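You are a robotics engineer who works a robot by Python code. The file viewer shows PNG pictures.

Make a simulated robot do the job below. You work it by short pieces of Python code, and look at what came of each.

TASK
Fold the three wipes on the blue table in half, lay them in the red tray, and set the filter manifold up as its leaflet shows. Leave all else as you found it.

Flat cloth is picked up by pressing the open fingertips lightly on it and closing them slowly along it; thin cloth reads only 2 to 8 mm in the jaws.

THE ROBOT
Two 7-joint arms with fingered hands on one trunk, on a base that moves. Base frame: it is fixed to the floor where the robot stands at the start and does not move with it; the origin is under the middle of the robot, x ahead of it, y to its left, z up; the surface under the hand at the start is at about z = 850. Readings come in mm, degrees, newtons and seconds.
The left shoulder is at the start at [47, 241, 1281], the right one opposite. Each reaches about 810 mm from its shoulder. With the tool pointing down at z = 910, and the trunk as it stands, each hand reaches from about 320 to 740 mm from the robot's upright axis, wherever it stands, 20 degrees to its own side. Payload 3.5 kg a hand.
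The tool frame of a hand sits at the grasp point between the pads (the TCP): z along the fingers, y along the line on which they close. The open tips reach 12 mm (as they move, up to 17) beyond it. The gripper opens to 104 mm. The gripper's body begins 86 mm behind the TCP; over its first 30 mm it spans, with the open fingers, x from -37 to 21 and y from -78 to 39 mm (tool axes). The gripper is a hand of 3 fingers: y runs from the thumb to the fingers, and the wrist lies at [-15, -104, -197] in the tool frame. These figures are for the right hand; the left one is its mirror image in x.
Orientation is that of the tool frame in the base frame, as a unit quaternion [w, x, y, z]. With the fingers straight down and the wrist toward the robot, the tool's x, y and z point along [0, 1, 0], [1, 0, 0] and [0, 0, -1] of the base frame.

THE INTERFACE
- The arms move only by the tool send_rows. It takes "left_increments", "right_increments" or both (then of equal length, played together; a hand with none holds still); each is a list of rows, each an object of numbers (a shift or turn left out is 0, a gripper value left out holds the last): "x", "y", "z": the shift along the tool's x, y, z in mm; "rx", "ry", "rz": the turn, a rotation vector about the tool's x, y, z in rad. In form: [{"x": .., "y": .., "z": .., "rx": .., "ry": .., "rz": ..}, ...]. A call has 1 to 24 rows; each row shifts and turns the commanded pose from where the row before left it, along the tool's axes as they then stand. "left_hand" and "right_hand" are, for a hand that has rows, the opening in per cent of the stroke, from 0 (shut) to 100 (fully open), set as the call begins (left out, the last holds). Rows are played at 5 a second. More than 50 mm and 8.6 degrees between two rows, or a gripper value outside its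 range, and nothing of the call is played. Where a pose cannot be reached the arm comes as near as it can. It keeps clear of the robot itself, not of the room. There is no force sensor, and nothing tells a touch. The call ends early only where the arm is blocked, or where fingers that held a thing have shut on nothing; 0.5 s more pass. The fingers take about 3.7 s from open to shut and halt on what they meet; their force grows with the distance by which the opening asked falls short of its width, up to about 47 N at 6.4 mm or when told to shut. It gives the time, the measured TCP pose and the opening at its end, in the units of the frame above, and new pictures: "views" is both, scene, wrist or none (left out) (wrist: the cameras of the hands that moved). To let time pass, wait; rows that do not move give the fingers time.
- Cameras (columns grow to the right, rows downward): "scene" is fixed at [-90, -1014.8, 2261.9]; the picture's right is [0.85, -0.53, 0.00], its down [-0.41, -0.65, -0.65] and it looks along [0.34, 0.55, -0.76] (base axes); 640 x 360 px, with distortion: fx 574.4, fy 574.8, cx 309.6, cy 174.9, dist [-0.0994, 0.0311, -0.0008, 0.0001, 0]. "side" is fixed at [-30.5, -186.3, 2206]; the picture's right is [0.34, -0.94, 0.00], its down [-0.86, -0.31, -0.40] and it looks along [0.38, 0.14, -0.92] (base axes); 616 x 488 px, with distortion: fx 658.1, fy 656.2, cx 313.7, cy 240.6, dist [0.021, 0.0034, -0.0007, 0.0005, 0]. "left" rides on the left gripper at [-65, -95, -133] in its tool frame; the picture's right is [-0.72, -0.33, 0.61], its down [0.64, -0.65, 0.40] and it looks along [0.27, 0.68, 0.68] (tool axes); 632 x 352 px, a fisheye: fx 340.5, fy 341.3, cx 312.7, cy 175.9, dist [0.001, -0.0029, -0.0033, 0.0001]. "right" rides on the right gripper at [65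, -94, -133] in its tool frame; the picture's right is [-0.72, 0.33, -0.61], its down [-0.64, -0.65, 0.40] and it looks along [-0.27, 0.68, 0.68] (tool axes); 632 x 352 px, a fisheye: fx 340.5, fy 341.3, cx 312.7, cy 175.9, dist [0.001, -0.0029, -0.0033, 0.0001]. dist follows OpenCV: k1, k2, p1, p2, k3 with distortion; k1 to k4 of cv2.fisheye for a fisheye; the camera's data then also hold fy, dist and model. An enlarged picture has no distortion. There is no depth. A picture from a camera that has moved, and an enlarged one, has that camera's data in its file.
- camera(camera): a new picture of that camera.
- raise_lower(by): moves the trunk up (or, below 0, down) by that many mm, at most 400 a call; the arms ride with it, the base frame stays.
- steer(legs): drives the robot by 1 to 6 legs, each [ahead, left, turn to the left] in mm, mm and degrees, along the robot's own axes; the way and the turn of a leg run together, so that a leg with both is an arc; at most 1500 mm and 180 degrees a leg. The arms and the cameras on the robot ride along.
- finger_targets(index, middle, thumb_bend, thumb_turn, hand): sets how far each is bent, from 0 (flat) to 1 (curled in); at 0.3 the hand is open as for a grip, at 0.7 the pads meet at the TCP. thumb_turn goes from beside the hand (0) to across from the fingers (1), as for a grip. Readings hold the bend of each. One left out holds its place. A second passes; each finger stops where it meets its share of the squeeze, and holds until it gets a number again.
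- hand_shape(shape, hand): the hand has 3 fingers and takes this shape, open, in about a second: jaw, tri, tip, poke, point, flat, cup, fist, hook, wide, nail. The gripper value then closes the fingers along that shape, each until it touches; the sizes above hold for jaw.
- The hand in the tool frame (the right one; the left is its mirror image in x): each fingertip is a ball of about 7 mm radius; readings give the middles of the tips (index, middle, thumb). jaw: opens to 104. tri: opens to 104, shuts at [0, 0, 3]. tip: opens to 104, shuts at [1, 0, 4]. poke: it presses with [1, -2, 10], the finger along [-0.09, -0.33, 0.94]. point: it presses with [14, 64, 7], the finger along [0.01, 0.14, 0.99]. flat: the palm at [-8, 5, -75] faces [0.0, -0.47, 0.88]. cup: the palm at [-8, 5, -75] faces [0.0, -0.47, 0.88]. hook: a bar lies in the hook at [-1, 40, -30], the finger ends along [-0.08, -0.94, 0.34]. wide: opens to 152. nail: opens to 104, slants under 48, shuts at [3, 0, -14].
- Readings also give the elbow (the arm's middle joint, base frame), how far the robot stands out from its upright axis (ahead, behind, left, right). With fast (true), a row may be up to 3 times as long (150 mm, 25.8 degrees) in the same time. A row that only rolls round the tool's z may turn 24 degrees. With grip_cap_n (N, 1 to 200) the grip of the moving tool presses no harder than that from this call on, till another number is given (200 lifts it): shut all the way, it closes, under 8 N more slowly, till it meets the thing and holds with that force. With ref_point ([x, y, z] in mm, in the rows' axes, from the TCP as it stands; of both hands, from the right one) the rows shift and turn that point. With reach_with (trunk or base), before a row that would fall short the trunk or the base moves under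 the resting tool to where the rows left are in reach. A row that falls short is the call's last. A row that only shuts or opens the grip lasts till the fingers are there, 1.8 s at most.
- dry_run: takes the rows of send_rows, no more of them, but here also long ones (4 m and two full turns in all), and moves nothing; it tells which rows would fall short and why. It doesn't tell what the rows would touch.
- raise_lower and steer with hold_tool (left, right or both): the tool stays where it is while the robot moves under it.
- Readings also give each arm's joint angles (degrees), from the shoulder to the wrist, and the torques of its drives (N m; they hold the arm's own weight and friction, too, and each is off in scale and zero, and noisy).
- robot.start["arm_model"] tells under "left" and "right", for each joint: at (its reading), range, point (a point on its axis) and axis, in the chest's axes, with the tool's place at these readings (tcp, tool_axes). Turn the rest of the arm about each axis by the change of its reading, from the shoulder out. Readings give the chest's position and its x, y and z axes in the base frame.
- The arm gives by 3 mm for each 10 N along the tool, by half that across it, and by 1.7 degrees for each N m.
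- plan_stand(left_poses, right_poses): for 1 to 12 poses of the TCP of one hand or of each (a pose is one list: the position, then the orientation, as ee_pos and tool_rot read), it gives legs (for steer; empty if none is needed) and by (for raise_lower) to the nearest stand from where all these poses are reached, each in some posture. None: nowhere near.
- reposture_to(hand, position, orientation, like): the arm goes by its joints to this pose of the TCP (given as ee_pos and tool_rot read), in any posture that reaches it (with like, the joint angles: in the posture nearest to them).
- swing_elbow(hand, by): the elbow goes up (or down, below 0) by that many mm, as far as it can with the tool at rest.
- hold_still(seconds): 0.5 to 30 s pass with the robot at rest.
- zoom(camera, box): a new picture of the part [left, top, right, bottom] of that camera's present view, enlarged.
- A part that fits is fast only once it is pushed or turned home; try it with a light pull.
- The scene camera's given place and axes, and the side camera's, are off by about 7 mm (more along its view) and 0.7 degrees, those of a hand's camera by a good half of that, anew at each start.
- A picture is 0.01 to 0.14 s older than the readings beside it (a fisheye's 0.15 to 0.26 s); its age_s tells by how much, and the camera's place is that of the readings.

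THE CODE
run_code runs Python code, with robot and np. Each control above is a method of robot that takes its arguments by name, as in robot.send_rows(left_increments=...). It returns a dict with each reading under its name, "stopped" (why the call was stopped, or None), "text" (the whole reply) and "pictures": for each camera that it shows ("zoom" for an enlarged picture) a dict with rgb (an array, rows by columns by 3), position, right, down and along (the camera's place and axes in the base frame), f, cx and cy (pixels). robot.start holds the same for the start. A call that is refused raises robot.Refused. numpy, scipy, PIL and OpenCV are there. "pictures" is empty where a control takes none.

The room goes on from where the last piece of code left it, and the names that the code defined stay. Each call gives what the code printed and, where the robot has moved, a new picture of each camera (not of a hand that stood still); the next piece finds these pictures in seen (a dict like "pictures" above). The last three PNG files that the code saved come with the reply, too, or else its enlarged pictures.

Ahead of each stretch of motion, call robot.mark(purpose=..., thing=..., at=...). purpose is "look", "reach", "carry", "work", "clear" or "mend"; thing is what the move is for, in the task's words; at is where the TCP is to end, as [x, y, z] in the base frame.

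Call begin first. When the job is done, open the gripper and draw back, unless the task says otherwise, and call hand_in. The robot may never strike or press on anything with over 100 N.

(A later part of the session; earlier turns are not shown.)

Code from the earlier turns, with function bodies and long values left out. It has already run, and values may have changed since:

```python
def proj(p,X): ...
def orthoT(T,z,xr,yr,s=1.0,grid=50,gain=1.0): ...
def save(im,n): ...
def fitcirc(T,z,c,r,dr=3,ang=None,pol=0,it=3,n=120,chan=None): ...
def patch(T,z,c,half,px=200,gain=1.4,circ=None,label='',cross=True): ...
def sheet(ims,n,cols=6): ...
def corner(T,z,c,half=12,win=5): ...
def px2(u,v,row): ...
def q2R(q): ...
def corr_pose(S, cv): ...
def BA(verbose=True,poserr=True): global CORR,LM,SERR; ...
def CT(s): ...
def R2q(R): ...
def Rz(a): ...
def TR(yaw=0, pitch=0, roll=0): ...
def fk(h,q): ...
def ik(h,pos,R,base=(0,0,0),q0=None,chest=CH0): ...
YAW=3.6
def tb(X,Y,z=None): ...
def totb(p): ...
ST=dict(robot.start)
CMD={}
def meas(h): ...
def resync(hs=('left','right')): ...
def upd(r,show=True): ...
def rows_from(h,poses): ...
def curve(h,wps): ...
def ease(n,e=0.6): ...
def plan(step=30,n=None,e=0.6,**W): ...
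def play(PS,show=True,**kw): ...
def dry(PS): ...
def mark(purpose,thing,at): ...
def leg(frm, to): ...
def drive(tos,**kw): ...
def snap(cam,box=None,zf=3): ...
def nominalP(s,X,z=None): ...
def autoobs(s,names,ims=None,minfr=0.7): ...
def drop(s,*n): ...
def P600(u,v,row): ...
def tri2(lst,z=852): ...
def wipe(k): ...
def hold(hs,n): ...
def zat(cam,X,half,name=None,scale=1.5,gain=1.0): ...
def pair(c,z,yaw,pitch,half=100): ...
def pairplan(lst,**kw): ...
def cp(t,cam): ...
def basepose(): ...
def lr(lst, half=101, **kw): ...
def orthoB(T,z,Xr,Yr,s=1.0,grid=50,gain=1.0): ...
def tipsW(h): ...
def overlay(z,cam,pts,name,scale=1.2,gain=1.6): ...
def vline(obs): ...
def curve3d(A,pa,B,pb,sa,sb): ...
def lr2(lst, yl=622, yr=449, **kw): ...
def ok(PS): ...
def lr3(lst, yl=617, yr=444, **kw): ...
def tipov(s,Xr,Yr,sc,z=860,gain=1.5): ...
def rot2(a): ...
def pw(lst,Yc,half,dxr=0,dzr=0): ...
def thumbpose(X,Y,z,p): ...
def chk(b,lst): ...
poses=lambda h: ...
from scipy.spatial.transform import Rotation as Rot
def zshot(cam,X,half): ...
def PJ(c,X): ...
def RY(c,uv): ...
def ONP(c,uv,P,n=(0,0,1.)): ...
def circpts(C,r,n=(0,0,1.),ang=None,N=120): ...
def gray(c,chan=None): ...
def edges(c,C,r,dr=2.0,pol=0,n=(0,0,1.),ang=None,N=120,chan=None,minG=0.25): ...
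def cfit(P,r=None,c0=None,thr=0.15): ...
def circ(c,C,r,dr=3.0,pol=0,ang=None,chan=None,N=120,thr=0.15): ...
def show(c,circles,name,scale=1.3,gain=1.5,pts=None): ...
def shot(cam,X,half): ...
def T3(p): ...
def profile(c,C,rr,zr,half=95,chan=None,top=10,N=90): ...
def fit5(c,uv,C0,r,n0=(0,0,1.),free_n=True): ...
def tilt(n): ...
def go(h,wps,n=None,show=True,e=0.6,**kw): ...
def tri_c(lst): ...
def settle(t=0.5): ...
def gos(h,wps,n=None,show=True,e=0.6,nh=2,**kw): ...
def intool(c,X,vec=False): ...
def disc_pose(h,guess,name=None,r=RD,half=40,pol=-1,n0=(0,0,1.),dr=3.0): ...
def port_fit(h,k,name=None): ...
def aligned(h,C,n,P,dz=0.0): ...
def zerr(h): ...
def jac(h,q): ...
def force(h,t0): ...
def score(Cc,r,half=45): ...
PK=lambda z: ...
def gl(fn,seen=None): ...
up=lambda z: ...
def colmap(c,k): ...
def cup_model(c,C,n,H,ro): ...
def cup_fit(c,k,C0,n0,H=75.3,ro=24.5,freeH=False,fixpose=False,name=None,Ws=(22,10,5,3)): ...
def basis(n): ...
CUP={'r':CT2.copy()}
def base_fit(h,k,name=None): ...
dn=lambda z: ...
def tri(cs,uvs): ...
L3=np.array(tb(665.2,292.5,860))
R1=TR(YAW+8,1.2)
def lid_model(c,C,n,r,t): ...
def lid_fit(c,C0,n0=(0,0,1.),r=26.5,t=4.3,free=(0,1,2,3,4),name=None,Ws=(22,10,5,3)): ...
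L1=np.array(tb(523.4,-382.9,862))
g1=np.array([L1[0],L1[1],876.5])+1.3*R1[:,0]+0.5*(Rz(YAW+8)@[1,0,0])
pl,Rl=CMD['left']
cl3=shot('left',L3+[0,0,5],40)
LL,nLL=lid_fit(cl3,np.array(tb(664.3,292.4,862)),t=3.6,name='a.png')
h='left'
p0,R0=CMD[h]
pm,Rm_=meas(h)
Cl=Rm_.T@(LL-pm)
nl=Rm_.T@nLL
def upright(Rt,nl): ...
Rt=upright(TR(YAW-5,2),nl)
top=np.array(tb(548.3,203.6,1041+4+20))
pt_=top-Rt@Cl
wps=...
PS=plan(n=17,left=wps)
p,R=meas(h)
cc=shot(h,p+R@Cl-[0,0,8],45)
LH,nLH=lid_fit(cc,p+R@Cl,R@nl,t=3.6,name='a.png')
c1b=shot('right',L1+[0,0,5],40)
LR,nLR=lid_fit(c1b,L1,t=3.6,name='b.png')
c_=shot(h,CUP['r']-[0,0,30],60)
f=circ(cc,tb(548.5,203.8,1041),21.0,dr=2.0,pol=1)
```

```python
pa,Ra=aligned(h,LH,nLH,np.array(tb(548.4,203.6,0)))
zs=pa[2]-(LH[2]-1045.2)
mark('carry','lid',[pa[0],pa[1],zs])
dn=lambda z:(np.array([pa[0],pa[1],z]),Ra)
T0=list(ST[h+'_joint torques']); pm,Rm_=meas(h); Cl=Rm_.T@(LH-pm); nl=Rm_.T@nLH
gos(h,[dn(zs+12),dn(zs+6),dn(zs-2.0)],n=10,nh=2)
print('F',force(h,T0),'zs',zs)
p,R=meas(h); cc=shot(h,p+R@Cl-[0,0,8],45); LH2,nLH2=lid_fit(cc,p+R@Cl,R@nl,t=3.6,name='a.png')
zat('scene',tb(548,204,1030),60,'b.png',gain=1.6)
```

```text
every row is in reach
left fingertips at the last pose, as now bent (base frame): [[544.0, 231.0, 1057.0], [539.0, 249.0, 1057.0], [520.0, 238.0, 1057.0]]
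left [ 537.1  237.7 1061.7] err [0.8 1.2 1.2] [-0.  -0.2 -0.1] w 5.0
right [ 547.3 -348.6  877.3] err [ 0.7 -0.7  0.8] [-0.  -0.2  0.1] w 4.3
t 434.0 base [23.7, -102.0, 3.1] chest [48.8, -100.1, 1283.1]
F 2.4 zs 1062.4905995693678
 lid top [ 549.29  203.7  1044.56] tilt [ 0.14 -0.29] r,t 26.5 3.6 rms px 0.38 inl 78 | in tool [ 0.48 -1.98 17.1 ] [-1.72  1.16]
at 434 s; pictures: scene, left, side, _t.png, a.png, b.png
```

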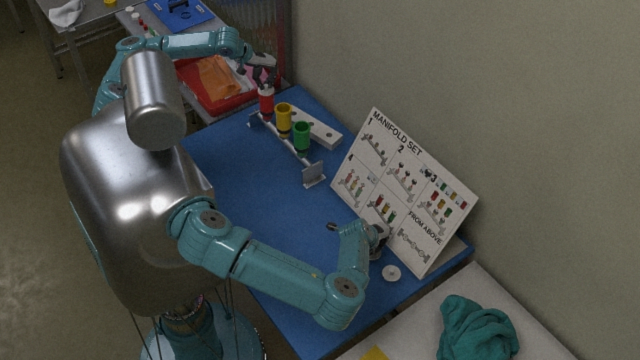

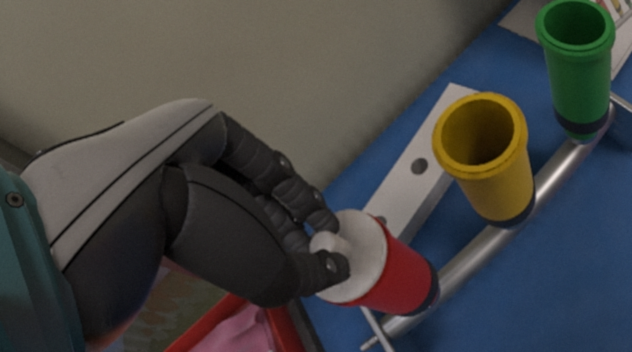

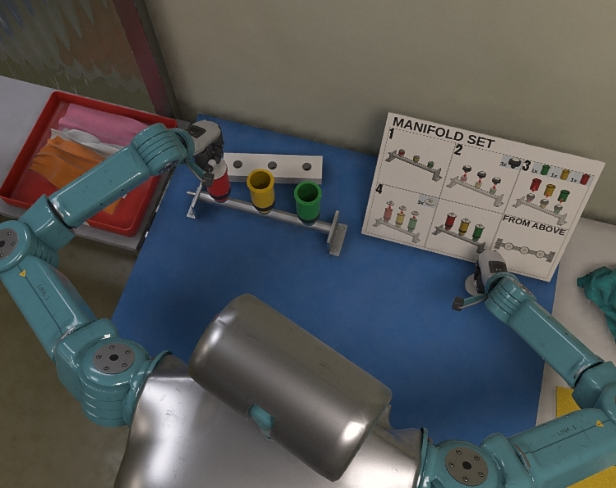

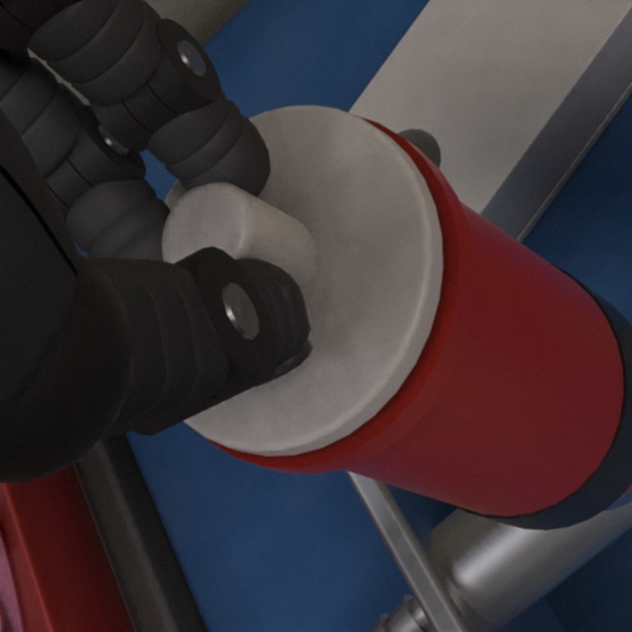

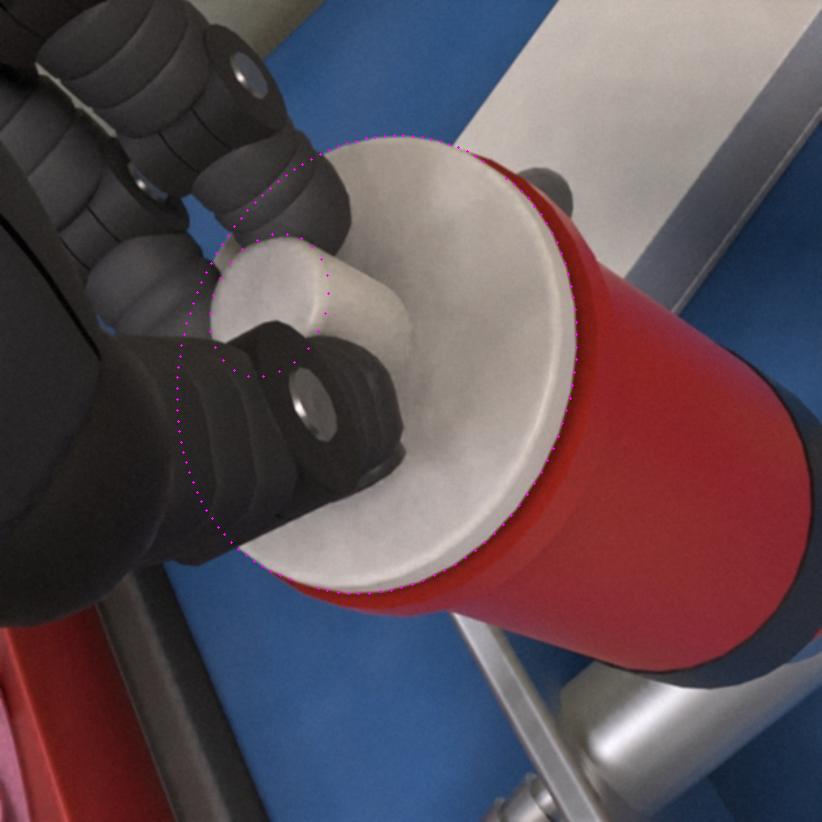

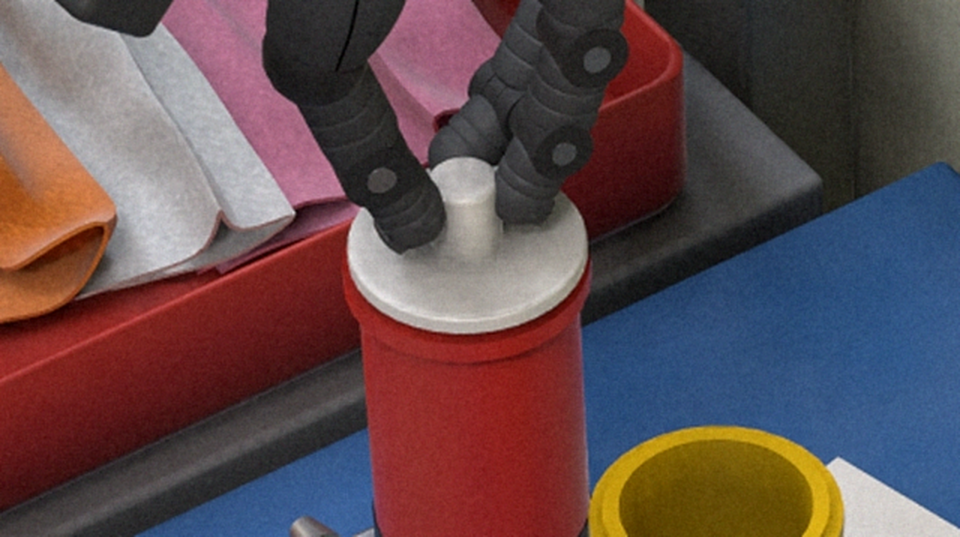

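```python
LID={'r':LH2.copy()}
pl,Rl=CMD['left']
restL=np.array(tb(440,310,1105))
mark('clear','lid',restL)
play(hold(['left'],3),left_hand=38,show=False)
h='right'; p0,R0=CMD[h]; pm,Rm_=meas(h)
Cl=Rm_.T@(LR-pm); nl=Rm_.T@nLR
Rt=TR(YAW+40,2.5)
top=np.array(tb(548.8,102.4,1041.7+4+20)); pt_=top-Rt@Cl
mark('carry','lid',[pt_[0],pt_[1],1060])
wr=[(p0+[0,0,25],R0),(np.array(tb(523,-372,950)),TR(YAW+9,1.3)),(np.array(tb(527,-280,1045)),TR(YAW+15,1.6)),(np.array(tb(536,-110,1102)),TR(YAW+26,2)),(np.array(tb(546,60,1103)),TR(YAW+38,2.4)),(np.array(tb(548.5,98,1094)),Rt),(pt_,Rt)]
PSr=plan(n=22,right=wr)['right']
PSl=plan(n=12,left=[(pl+[0,0,18],Rl),(pl+[0,2,38],Rl),(np.array(tb(510,245,1115)),TR(YAW-5,3)),(restL,TR(YAW-5,4))])['left']
PS={'right':list(PSr)+[PSr[-1]]*2}; PS['left']=list(PSl)+[PSl[-1]]*(len(PS['right'])-len(PSl))
assert ok(PS); r=play(PS)
p,R=meas(h); cc=shot(h,p+R@Cl-[0,0,8],45); LH,nLH=lid_fit(cc,p+R@Cl,R@nl,t=3.6,name='a.png')
c_=shot(h,CUP['y']-[0,0,30],60); CYm,_=cup_fit(c_,'y',np.array(tb(549,102.4,1041.7)),np.array([0,0,1.]),H=75.,name='b.png',Ws=(10,5,3))
c_=shot(h,LID['r'],40); _=lid_fit(c_,LID['r']+[0,-1.5,0.5],t=3.6,name='c.png')
```

```text
every row is in reach
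left fingertips at the last pose, as now bent (base frame): [[448.0, 332.0, 1102.0], [448.0, 349.0, 1102.0], [393.0, 339.0, 1100.0]]
right fingertips at the last pose, as now bent (base frame): [[543.0, 147.0, 1076.0], [551.0, 132.0, 1078.0], [531.0, 126.0, 1077.0]]
left [ 420.4  338.1 1104.7] err [ 0.7  1.1 -0.3] [-0.1  0.1 -0.1] w 38.0
right [ 541.7  137.1 1080.3] err [-0.1 -0.5  0.1] [ 0.1 -0.3 -0. ] w 5.3
t 440.9 base [23.7, -102.0, 3.1] chest [49.0, -100.0, 1283.3]
 lid top [ 549.74  100.85 1065.27] tilt [0.12 1.53] r,t 26.5 3.6 rms px 0.46 inl 68 | in tool [-1.79 -1.62 14.98] [0.93 3.88]
 cup top [ 548.97  102.59 1042.48] bottom [548.48 102.4  967.48] tilt [0.38 0.15] H,ro 75.0 24.5 rms px 0.32 inl sides/bottom/bore [19, 23, 46, 29]
   in tool [ 0.11 -2.21 37.76] [-0.29  3.19]
 lid top [ 549.8   202.07 1044.85] tilt [0.03 0.05] r,t 26.5 3.6 rms px 0.28 inl 111 | in tool [75.79 62.4  38.34] [-0.15  2.87]
at 441 s; pictures: scene, right, left, side, b.png, _t.png, c.png
```

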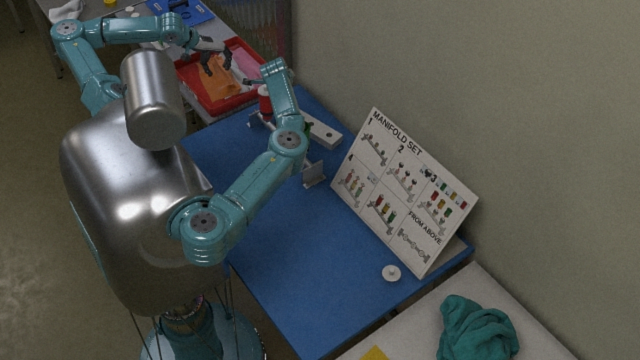

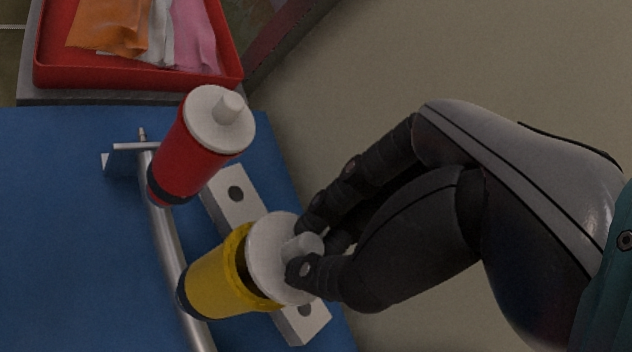

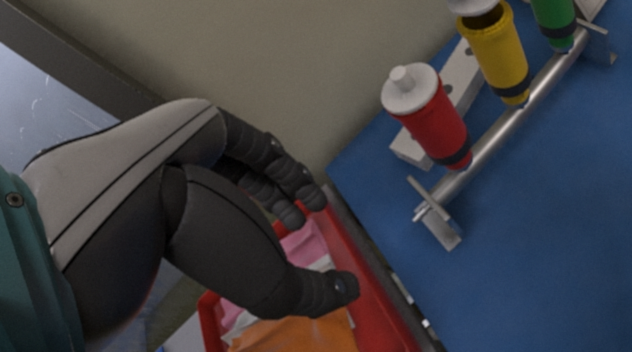

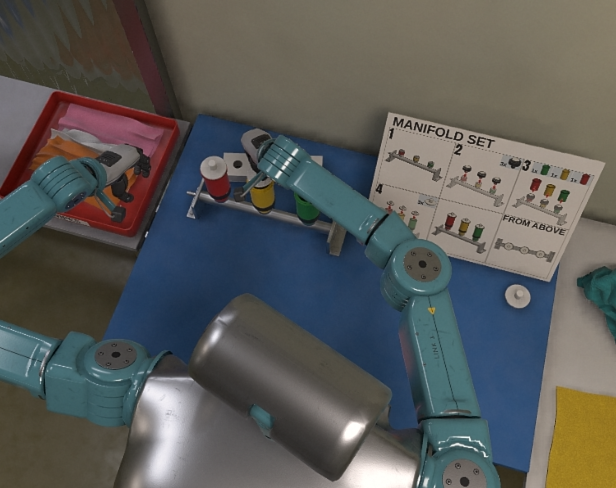

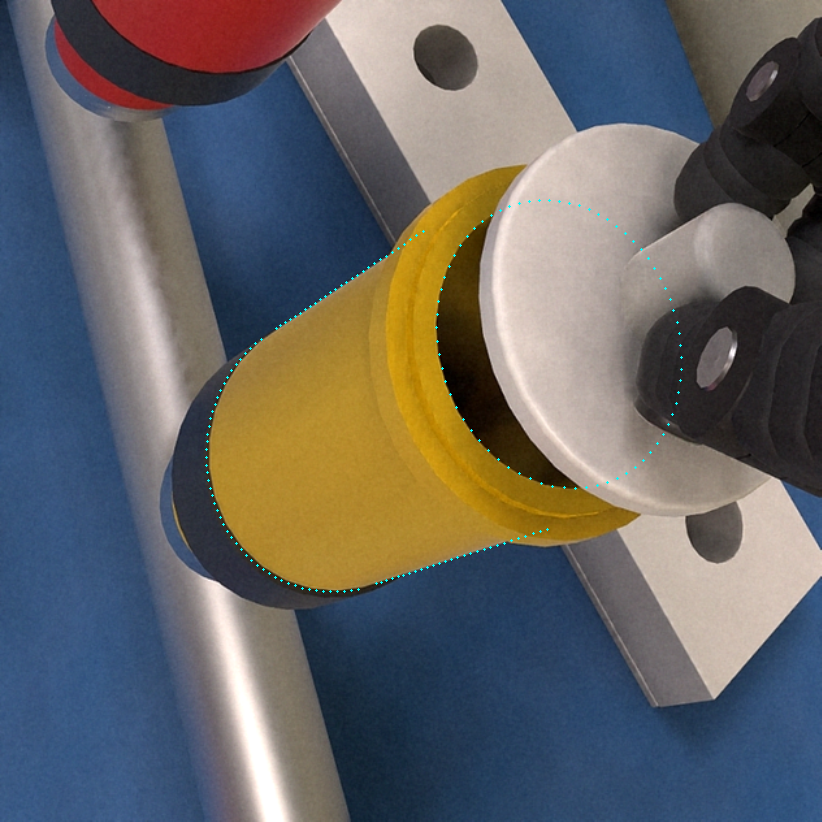

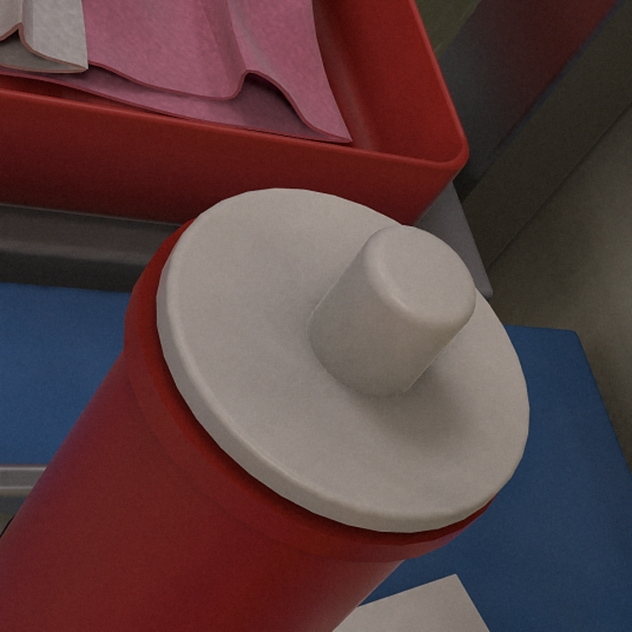

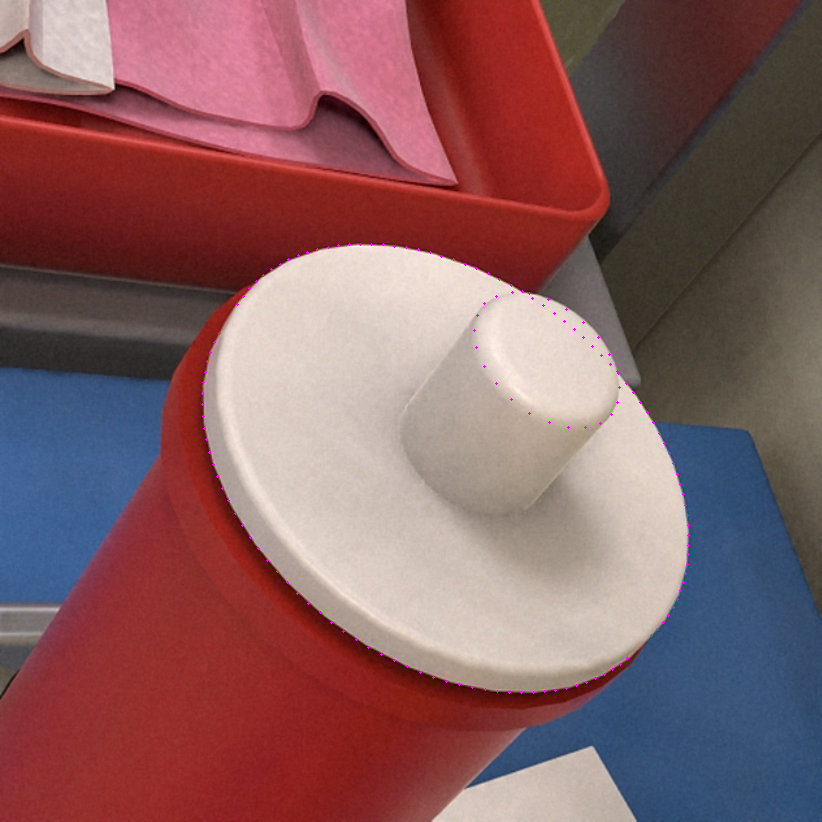

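```python
pa,Ra=aligned(h,LH,nLH,np.array(tb(549.5,102.4,0)))
zs=pa[2]-(LH[2]-1045.2)
mark('carry','lid',[pa[0],pa[1],zs])
dn=lambda z:(np.array([pa[0],pa[1],z]),Ra)
T0=list(ST[h+'_joint torques']); pm,Rm_=meas(h); Cl=Rm_.T@(LH-pm); nl=Rm_.T@nLH
gos(h,[dn(zs+13),dn(zs+6),dn(zs-2.0)],n=10,nh=2)
print('F',force(h,T0),'zs',zs)
p,R=meas(h); cc=shot(h,p+R@Cl-[0,0,8],45); LH2,nLH2=lid_fit(cc,p+R@Cl,R@nl,t=3.6,name='a.png')
zat('left',tb(548,130,1040),75,'b.png',gain=1.4)
```

```text
every row is in reach
right fingertips at the last pose, as now bent (base frame): [[544.0, 148.0, 1054.0], [552.0, 133.0, 1056.0], [530.0, 127.0, 1054.0]]
left [ 420.3  338.1 1104.7] err [ 0.6  1.1 -0.3] [-0.1  0.1 -0.1] w 38.0
right [ 541.3  137.7 1059.6] err [-0.1 -1.   1.4] [-0.2  0.  -0. ] w 5.0
t 443.4 base [23.7, -102.0, 3.1] chest [48.8, -100.0, 1283.3]
F 0.9 zs 1060.18863834367
 lid top [ 548.92  101.56 1045.07] tilt [0.07 0.19] r,t 26.5 3.6 rms px 0.42 inl 79 | in tool [-1.71 -2.05 14.4 ] [1.08 3.62]
at 443 s; pictures: scene, right, side, _t.png, a.png, b.png
```

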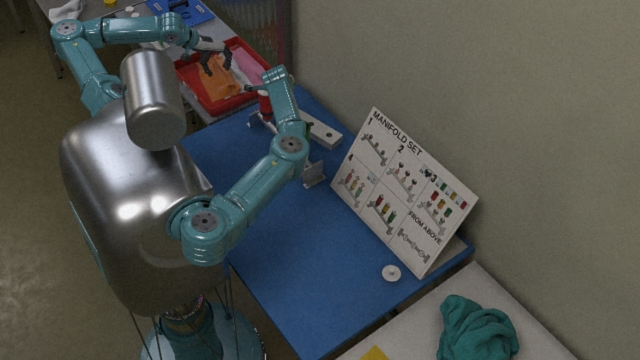

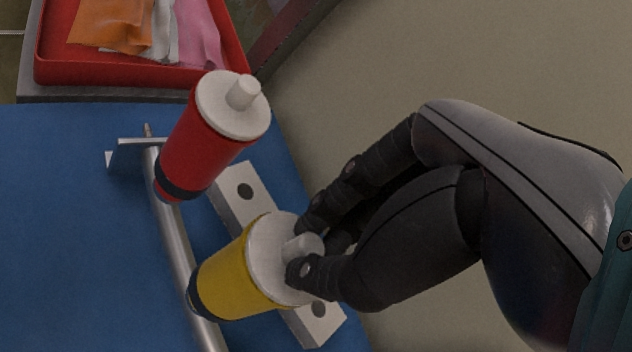

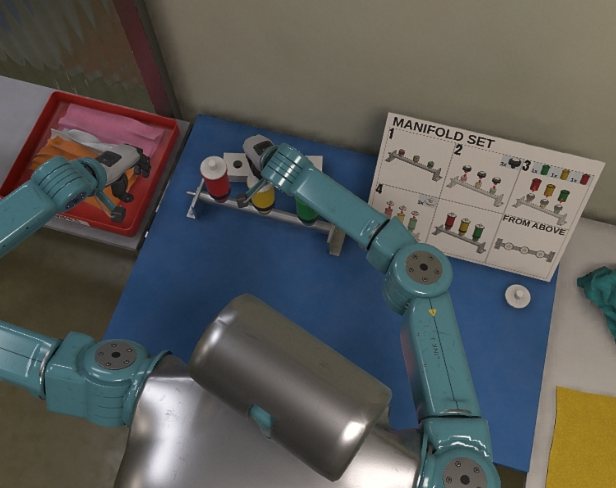

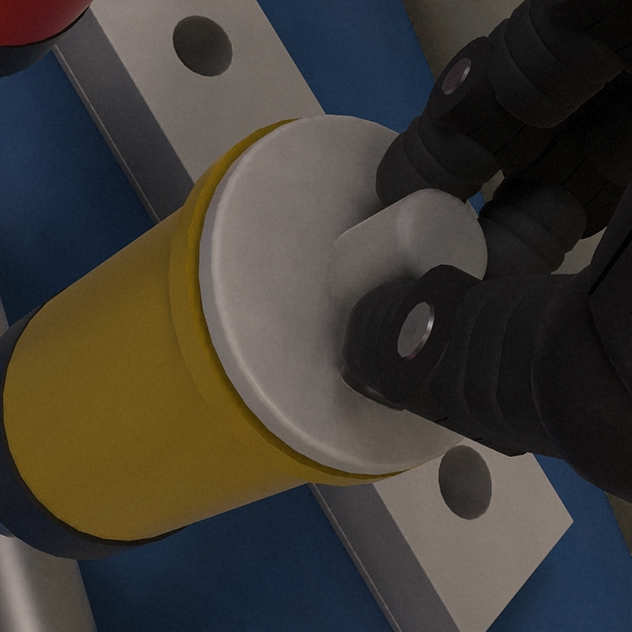

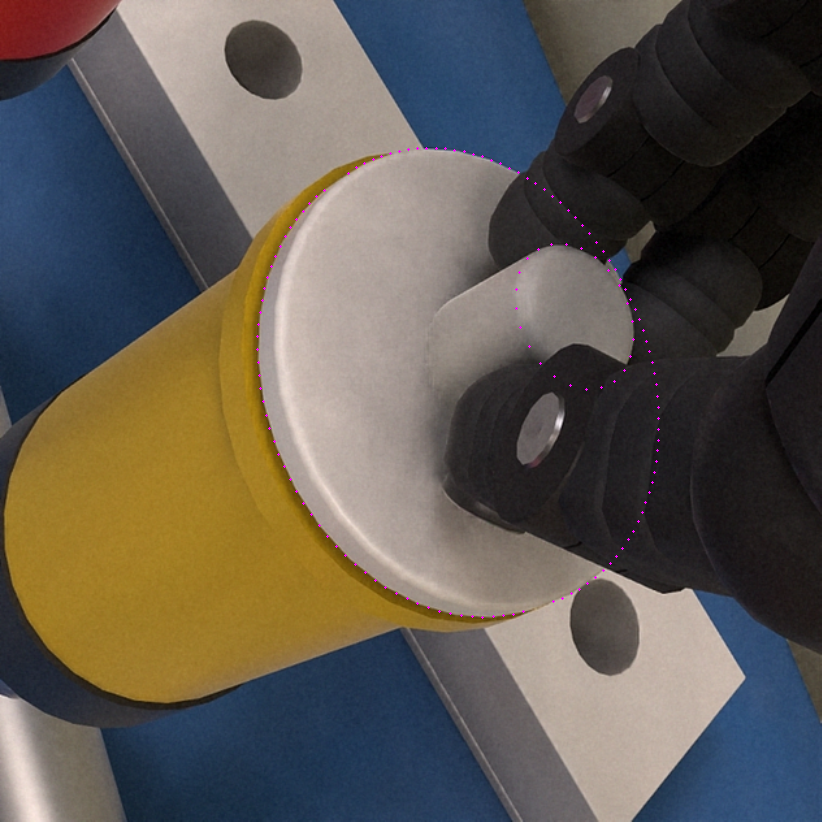

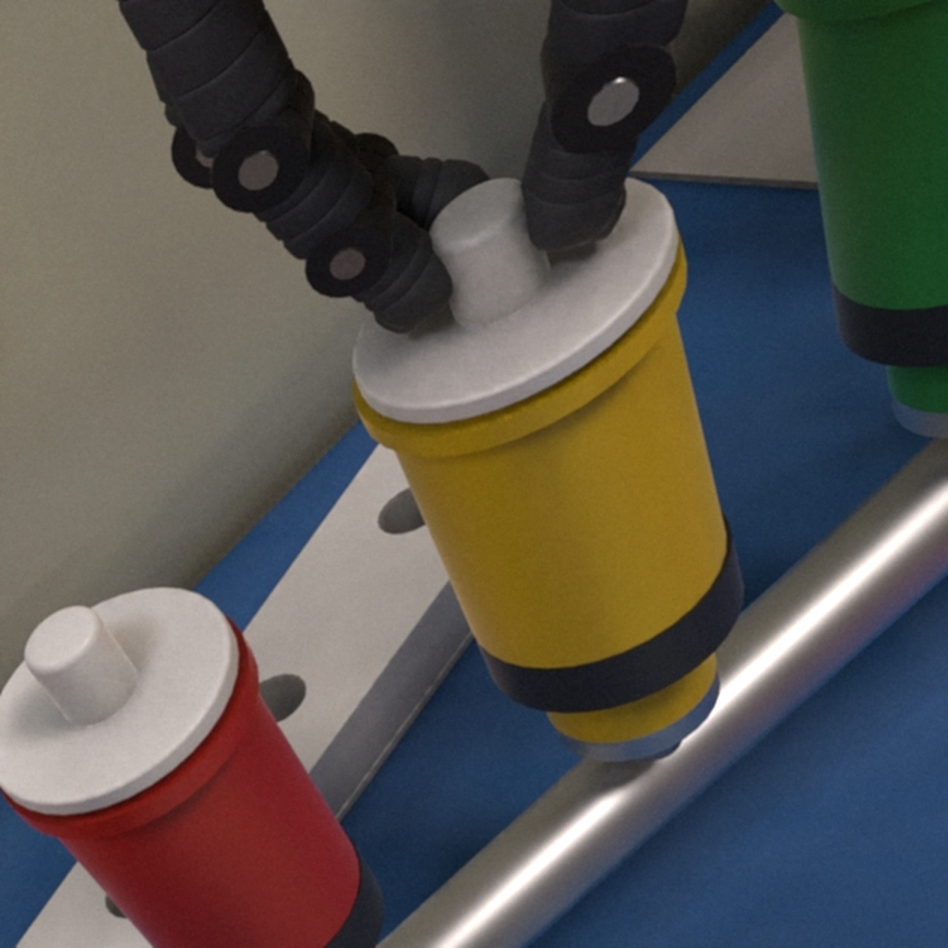

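```python
LID['y']=LH2.copy(); p0,R0=CMD[h]
mark('clear','lid',p0+[0,0,40])
play(hold([h],3),right_hand=40,show=False)
L2=np.array(tb(521.6,-470.7,862)); R2_=TR(YAW+2,1.2)
mark('reach','lid',[L2[0],L2[1],876.5])
wr=[(p0+[0,0,18],R0),(p0+[0,-4,38],R0),(np.array(tb(543,30,1108)),TR(YAW+35,2.3)),(np.array(tb(533,-160,1085)),TR(YAW+22,1.8)),(np.array(tb(524,-390,1005)),TR(YAW+7,1.3)),(np.array([L2[0],L2[1]+8,948.]),R2_),(np.array([L2[0],L2[1],912.]),R2_)]
gos(h,wr,n=22,nh=2)
c2=shot(h,L2+[0,0,5],40); L2m,_=lid_fit(c2,L2,t=3.6,free=(0,1,2),name='a.png',Ws=(40,22,10,5,3))
```

```text
every row is in reach
right fingertips at the last pose, as now bent (base frame): [[578.0, -429.0, 908.0], [578.0, -446.0, 908.0], [521.0, -440.0, 908.0]]
left [ 420.3  338.2 1104.7] err [ 0.6  1.2 -0.3] [-0.1  0.1 -0.1] w 38.0
right [ 550.5 -438.5  911.8] err [ 0.4 -1.5 -0.2] [ 0.3 -0.1 -0. ] w 42.6
t 450.1 base [23.7, -102.0, 3.1] chest [48.9, -100.0, 1283.3]
 lid top [ 522.36 -471.06  861.82] tilt [0. 0.] r,t 26.5 3.6 rms px 0.29 inl 102 | in tool [ 0.89 -0.63 49.99] [0.26 1.31]
at 450 s; pictures: scene, right, side, _t.png, a.png
```

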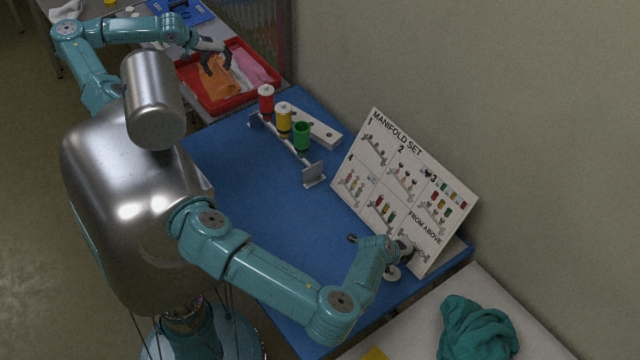

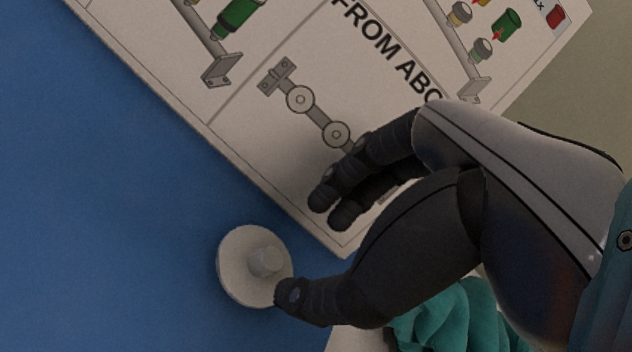

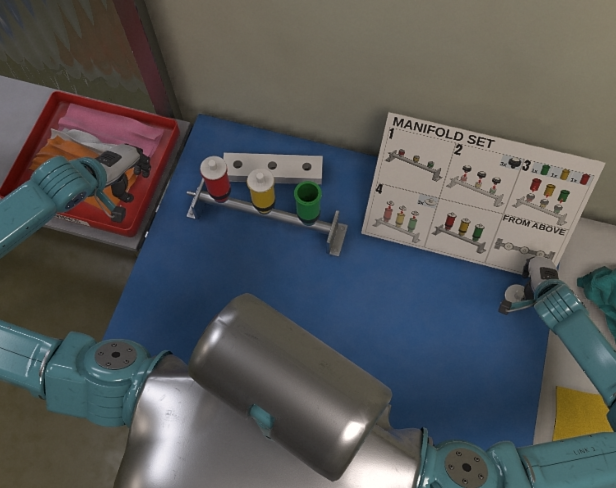

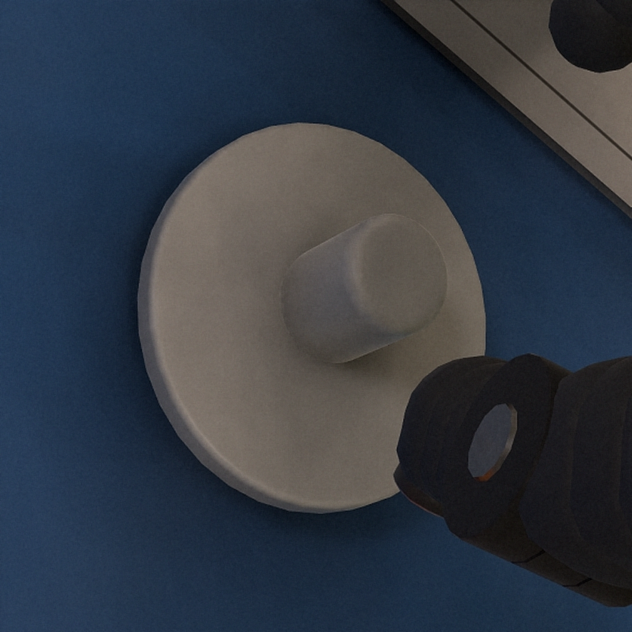

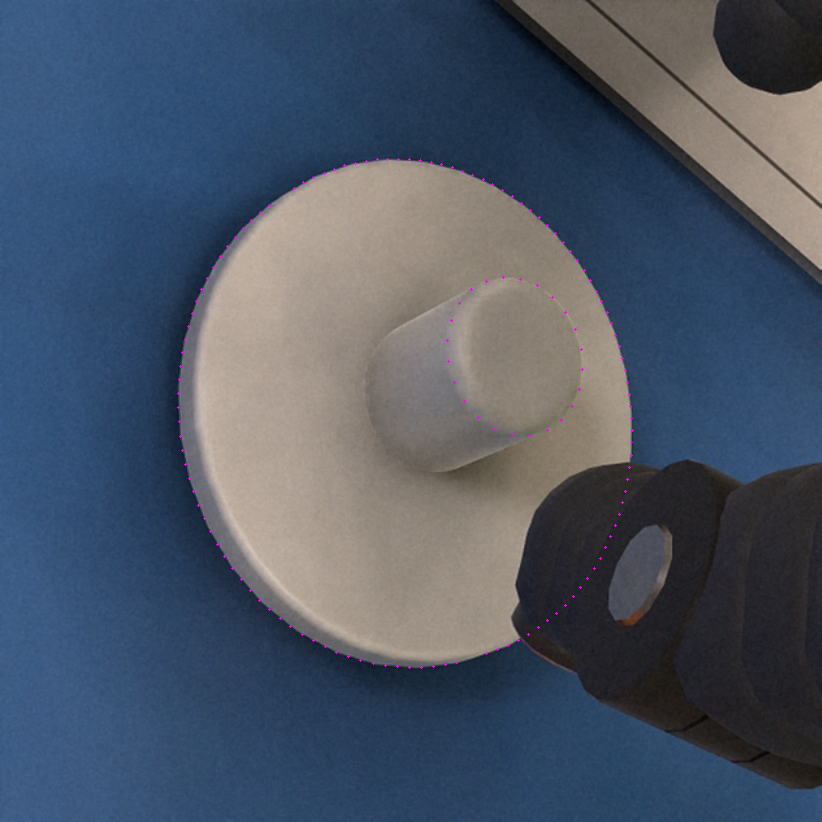

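```python
g2=np.array([L2m[0],L2m[1],876.3])+2.2*R2_[:,0]+0.8*(Rz(YAW+2)@[1,0,0]); g2[2]=876.3
mark('reach','lid',g2)
gos(h,[(np.array([g2[0],g2[1],896.]),R2_),(g2,R2_)],n=6,nh=1,show=False)
r=play(hold([h],8),right_hand=0,grip_cap_n=12)
c2=shot(h,L2m+[0,0,5],40); LR,nLR=lid_fit(c2,L2m,t=3.6)
assert 2.5<r['right_gripper_width']<14 and nLR[2]>0.99
p0,R0=CMD[h]; pm,Rm_=meas(h); Cl=Rm_.T@(LR-pm); nl=Rm_.T@nLR
Rt=TR(YAW+26,3.0)
top=np.array(tb(549.6,2.6,1041.7+4+20)); pt_=top-Rt@Cl
mark('carry','lid',[pt_[0],pt_[1],1060])
wr=[(p0+[0,0,25],R0),(np.array(tb(523,-460,950)),TR(YAW+3,1.3)),(np.array(tb(527,-360,1045)),TR(YAW+8,1.7)),(np.array(tb(537,-190,1100)),TR(YAW+17,2.3)),(np.array(tb(547,-40,1102)),TR(YAW+25,2.9)),(np.array(tb(549.3,-2,1094)),Rt),(pt_,Rt)]
gos(h,wr,n=22,nh=2)
p,R=meas(h); cc=shot(h,p+R@Cl-[0,0,8],45); LH,nLH=lid_fit(cc,p+R@Cl,R@nl,t=3.6,name='a.png')
c_=shot(h,CUP['g']-[0,0,30],60); CGm,_=cup_fit(c_,'g',CUP['g'],np.array([0,0,1.]),H=75.,name='b.png',Ws=(10,5,3))
c_=shot(h,LID['y'],40); _=lid_fit(c_,LID['y'],t=3.6,name='c.png')
```

```text
every row is in reach
right fingertips at the last pose, as now bent (base frame): [[579.0, -427.0, 873.0], [580.0, -444.0, 873.0], [523.0, -438.0, 873.0]]
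left [ 420.3  338.2 1104.6] err [ 0.6  1.2 -0.4] [-0.1  0.1 -0.1] w 38.0
right [ 551.4 -436.   876.9] err [-0.1 -0.9  0.6] [ 0.3 -0.1 -0. ] w 6.6
t 455.3 base [23.7, -102.0, 3.1] chest [48.8, -99.9, 1283.6]
code186:4: RuntimeWarning: invalid value encountered in arccos
  u=np.cos(ph+th)*a+np.sin(ph+th)*b; out.append((C+r*u-(t*n if abs(th)<np.arccos(r/np.hypot(v@a,v@b)) else 0*n),np.cross(n,u)))
 lid top [ 525.74 -469.21  862.68] tilt [1.45 1.16] r,t 26.5 3.6 rms px 0.25 inl 82 | in tool [ 0.39  2.5  14.28] [1.37 2.8 ]
every row is in reach
right fingertips at the last pose, as now bent (base frame): [[554.0, 46.0, 1076.0], [553.0, 27.0, 1078.0], [536.0, 29.0, 1077.0]]
left [ 420.4  338.2 1104.6] err [ 0.7  1.2 -0.4] [-0.1  0.1 -0.1] w 38.0
right [ 545.1   34.7 1079.7] err [-0.6 -0.5 -0.1] [ 0.4 -0.2 -0. ] w 5.0
t 460.2 base [23.7, -102.0, 3.1] chest [48.8, -99.9, 1284.1]
 lid top [ 549.41    2.46 1065.29] tilt [-0.39  1.11] r,t 26.5 3.6 rms px 0.26 inl 73 | in tool [ 0.37  2.92 14.61] [1.44 3.55]
 cup top [ 547.74    2.98 1042.02] bottom [547.39   2.75 967.02] tilt [0.26 0.18] H,ro 75.0 24.5 rms px 0.44 inl sides/bottom/bore [19, 24, 50, 29]
   in tool [ 1.47  0.25 37.77] [0.31 3.74]
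 lid top [ 548.07  101.44 1044.78] tilt [0.15 0.01] r,t 26.5 3.6 rms px 0.27 inl 103 | in tool [89.83 43.76 38.03] [0.21 3.56]
at 460 s; pictures: scene, right, side, b.png, _t.png, c.png
```

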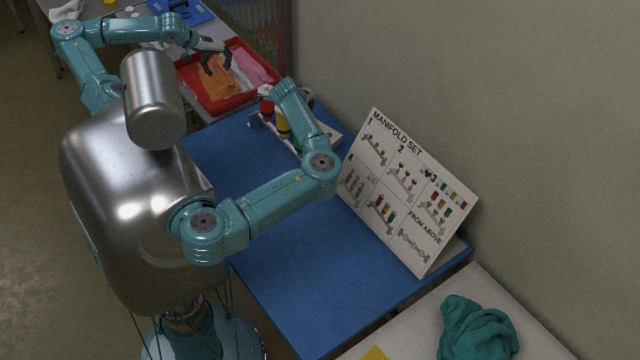

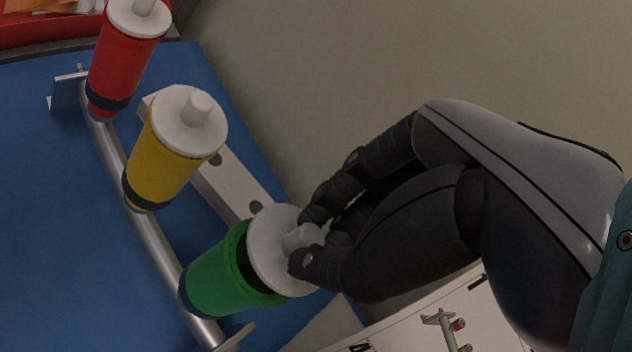

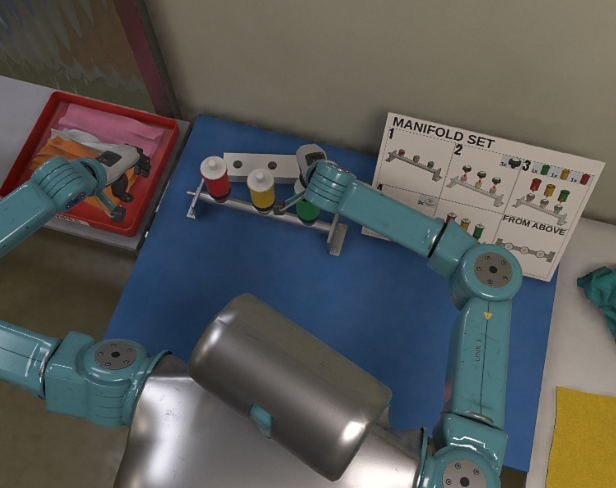

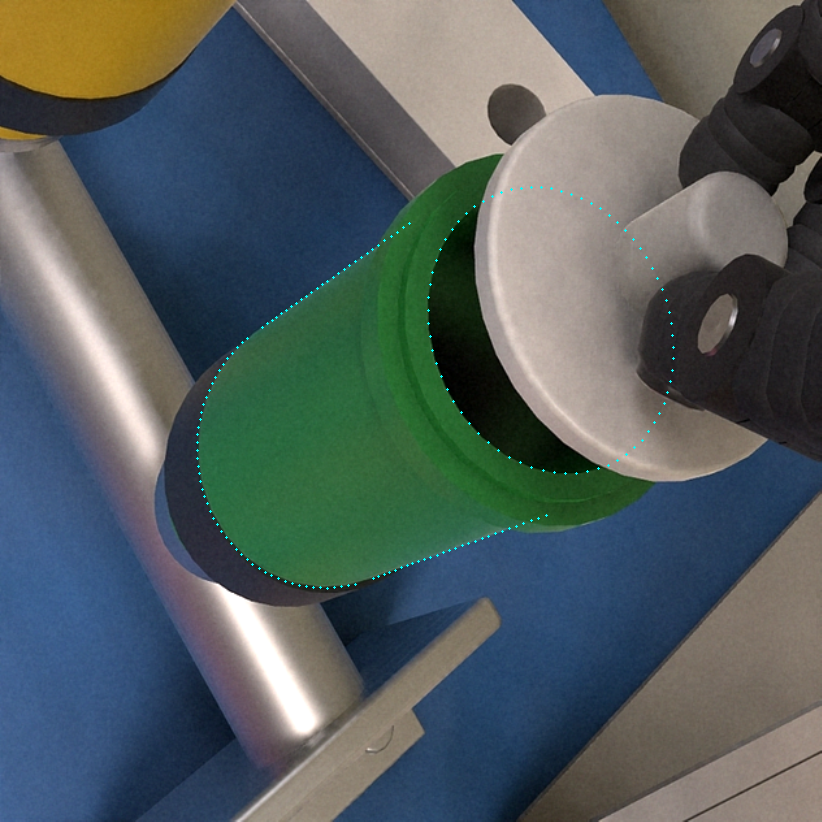

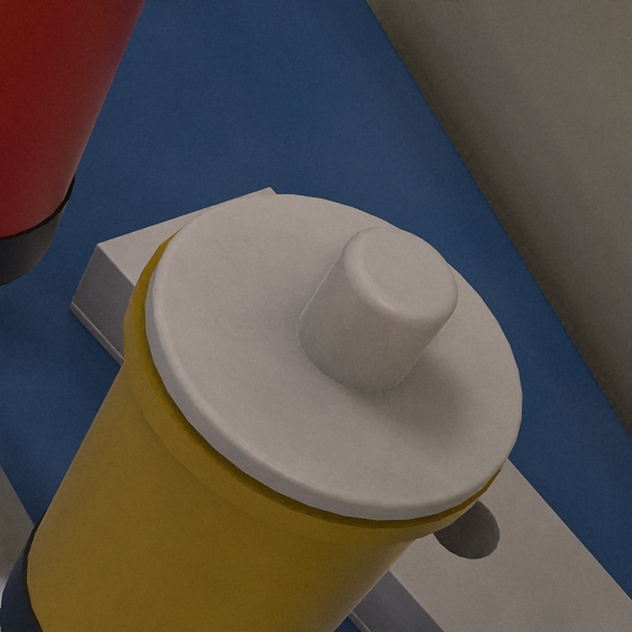

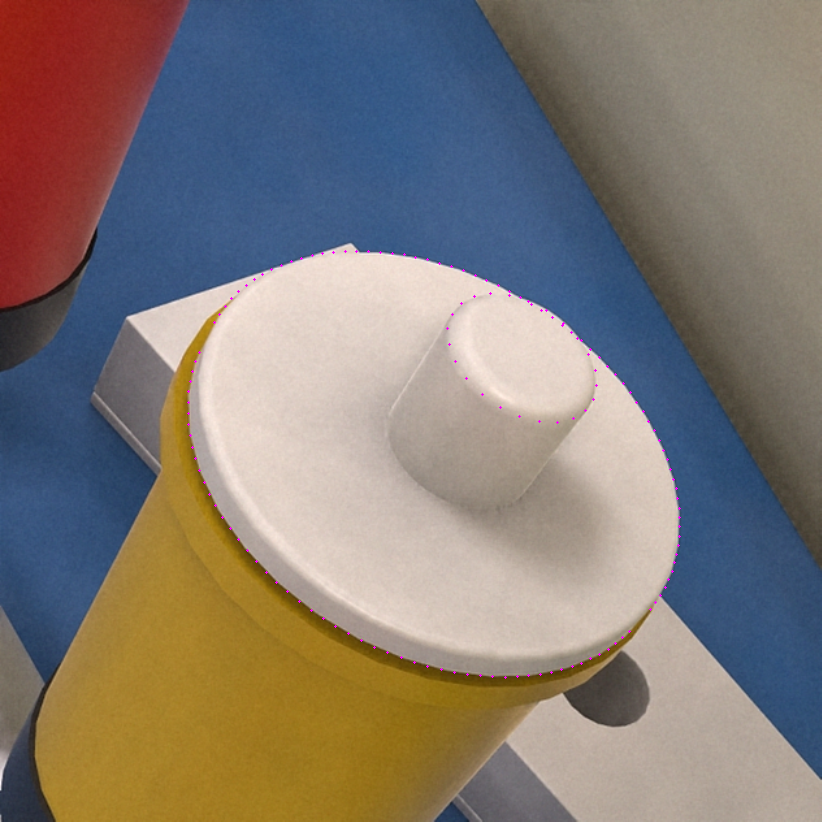

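```python
pa,Ra=aligned(h,LH,nLH,np.array(tb(548.0,2.6,0)))
zs=pa[2]-(LH[2]-1045.0)
mark('carry','lid',[pa[0],pa[1],zs])
dn=lambda z:(np.array([pa[0],pa[1],z]),Ra)
T0=list(ST[h+'_joint torques']); pm,Rm_=meas(h); Cl=Rm_.T@(LH-pm); nl=Rm_.T@nLH
gos(h,[dn(zs+13),dn(zs+6),dn(zs-2.0)],n=10,nh=2)
print('F',force(h,T0),'zs',zs)
p,R=meas(h); cc=shot(h,p+R@Cl-[0,0,8],45); LH2,nLH2=lid_fit(cc,p+R@Cl,R@nl,t=3.6,name='a.png')
```

```text
every row is in reach
right fingertips at the last pose, as now bent (base frame): [[553.0, 46.0, 1054.0], [552.0, 26.0, 1055.0], [535.0, 29.0, 1053.0]]
left [ 420.2  338.2 1104.7] err [ 0.5  1.2 -0.3] [-0.1  0.1 -0.1] w 38.0
right [ 544.5   34.2 1059. ] err [ 0.1 -0.7  1.5] [ 0.4 -0.1  0.1] w 5.3
t 462.7 base [23.7, -102.0, 3.1] chest [48.6, -100.0, 1283.9]
F 3.4 zs 1059.5244552941497
 lid top [ 548.48    2.26 1045.1 ] tilt [0.2 0.2] r,t 26.5 3.6 rms px 0.29 inl 75 | in tool [ 0.45  2.8  14.1 ] [1.53 3.67]
at 463 s; pictures: scene, right, side, _t.png, a.png
```

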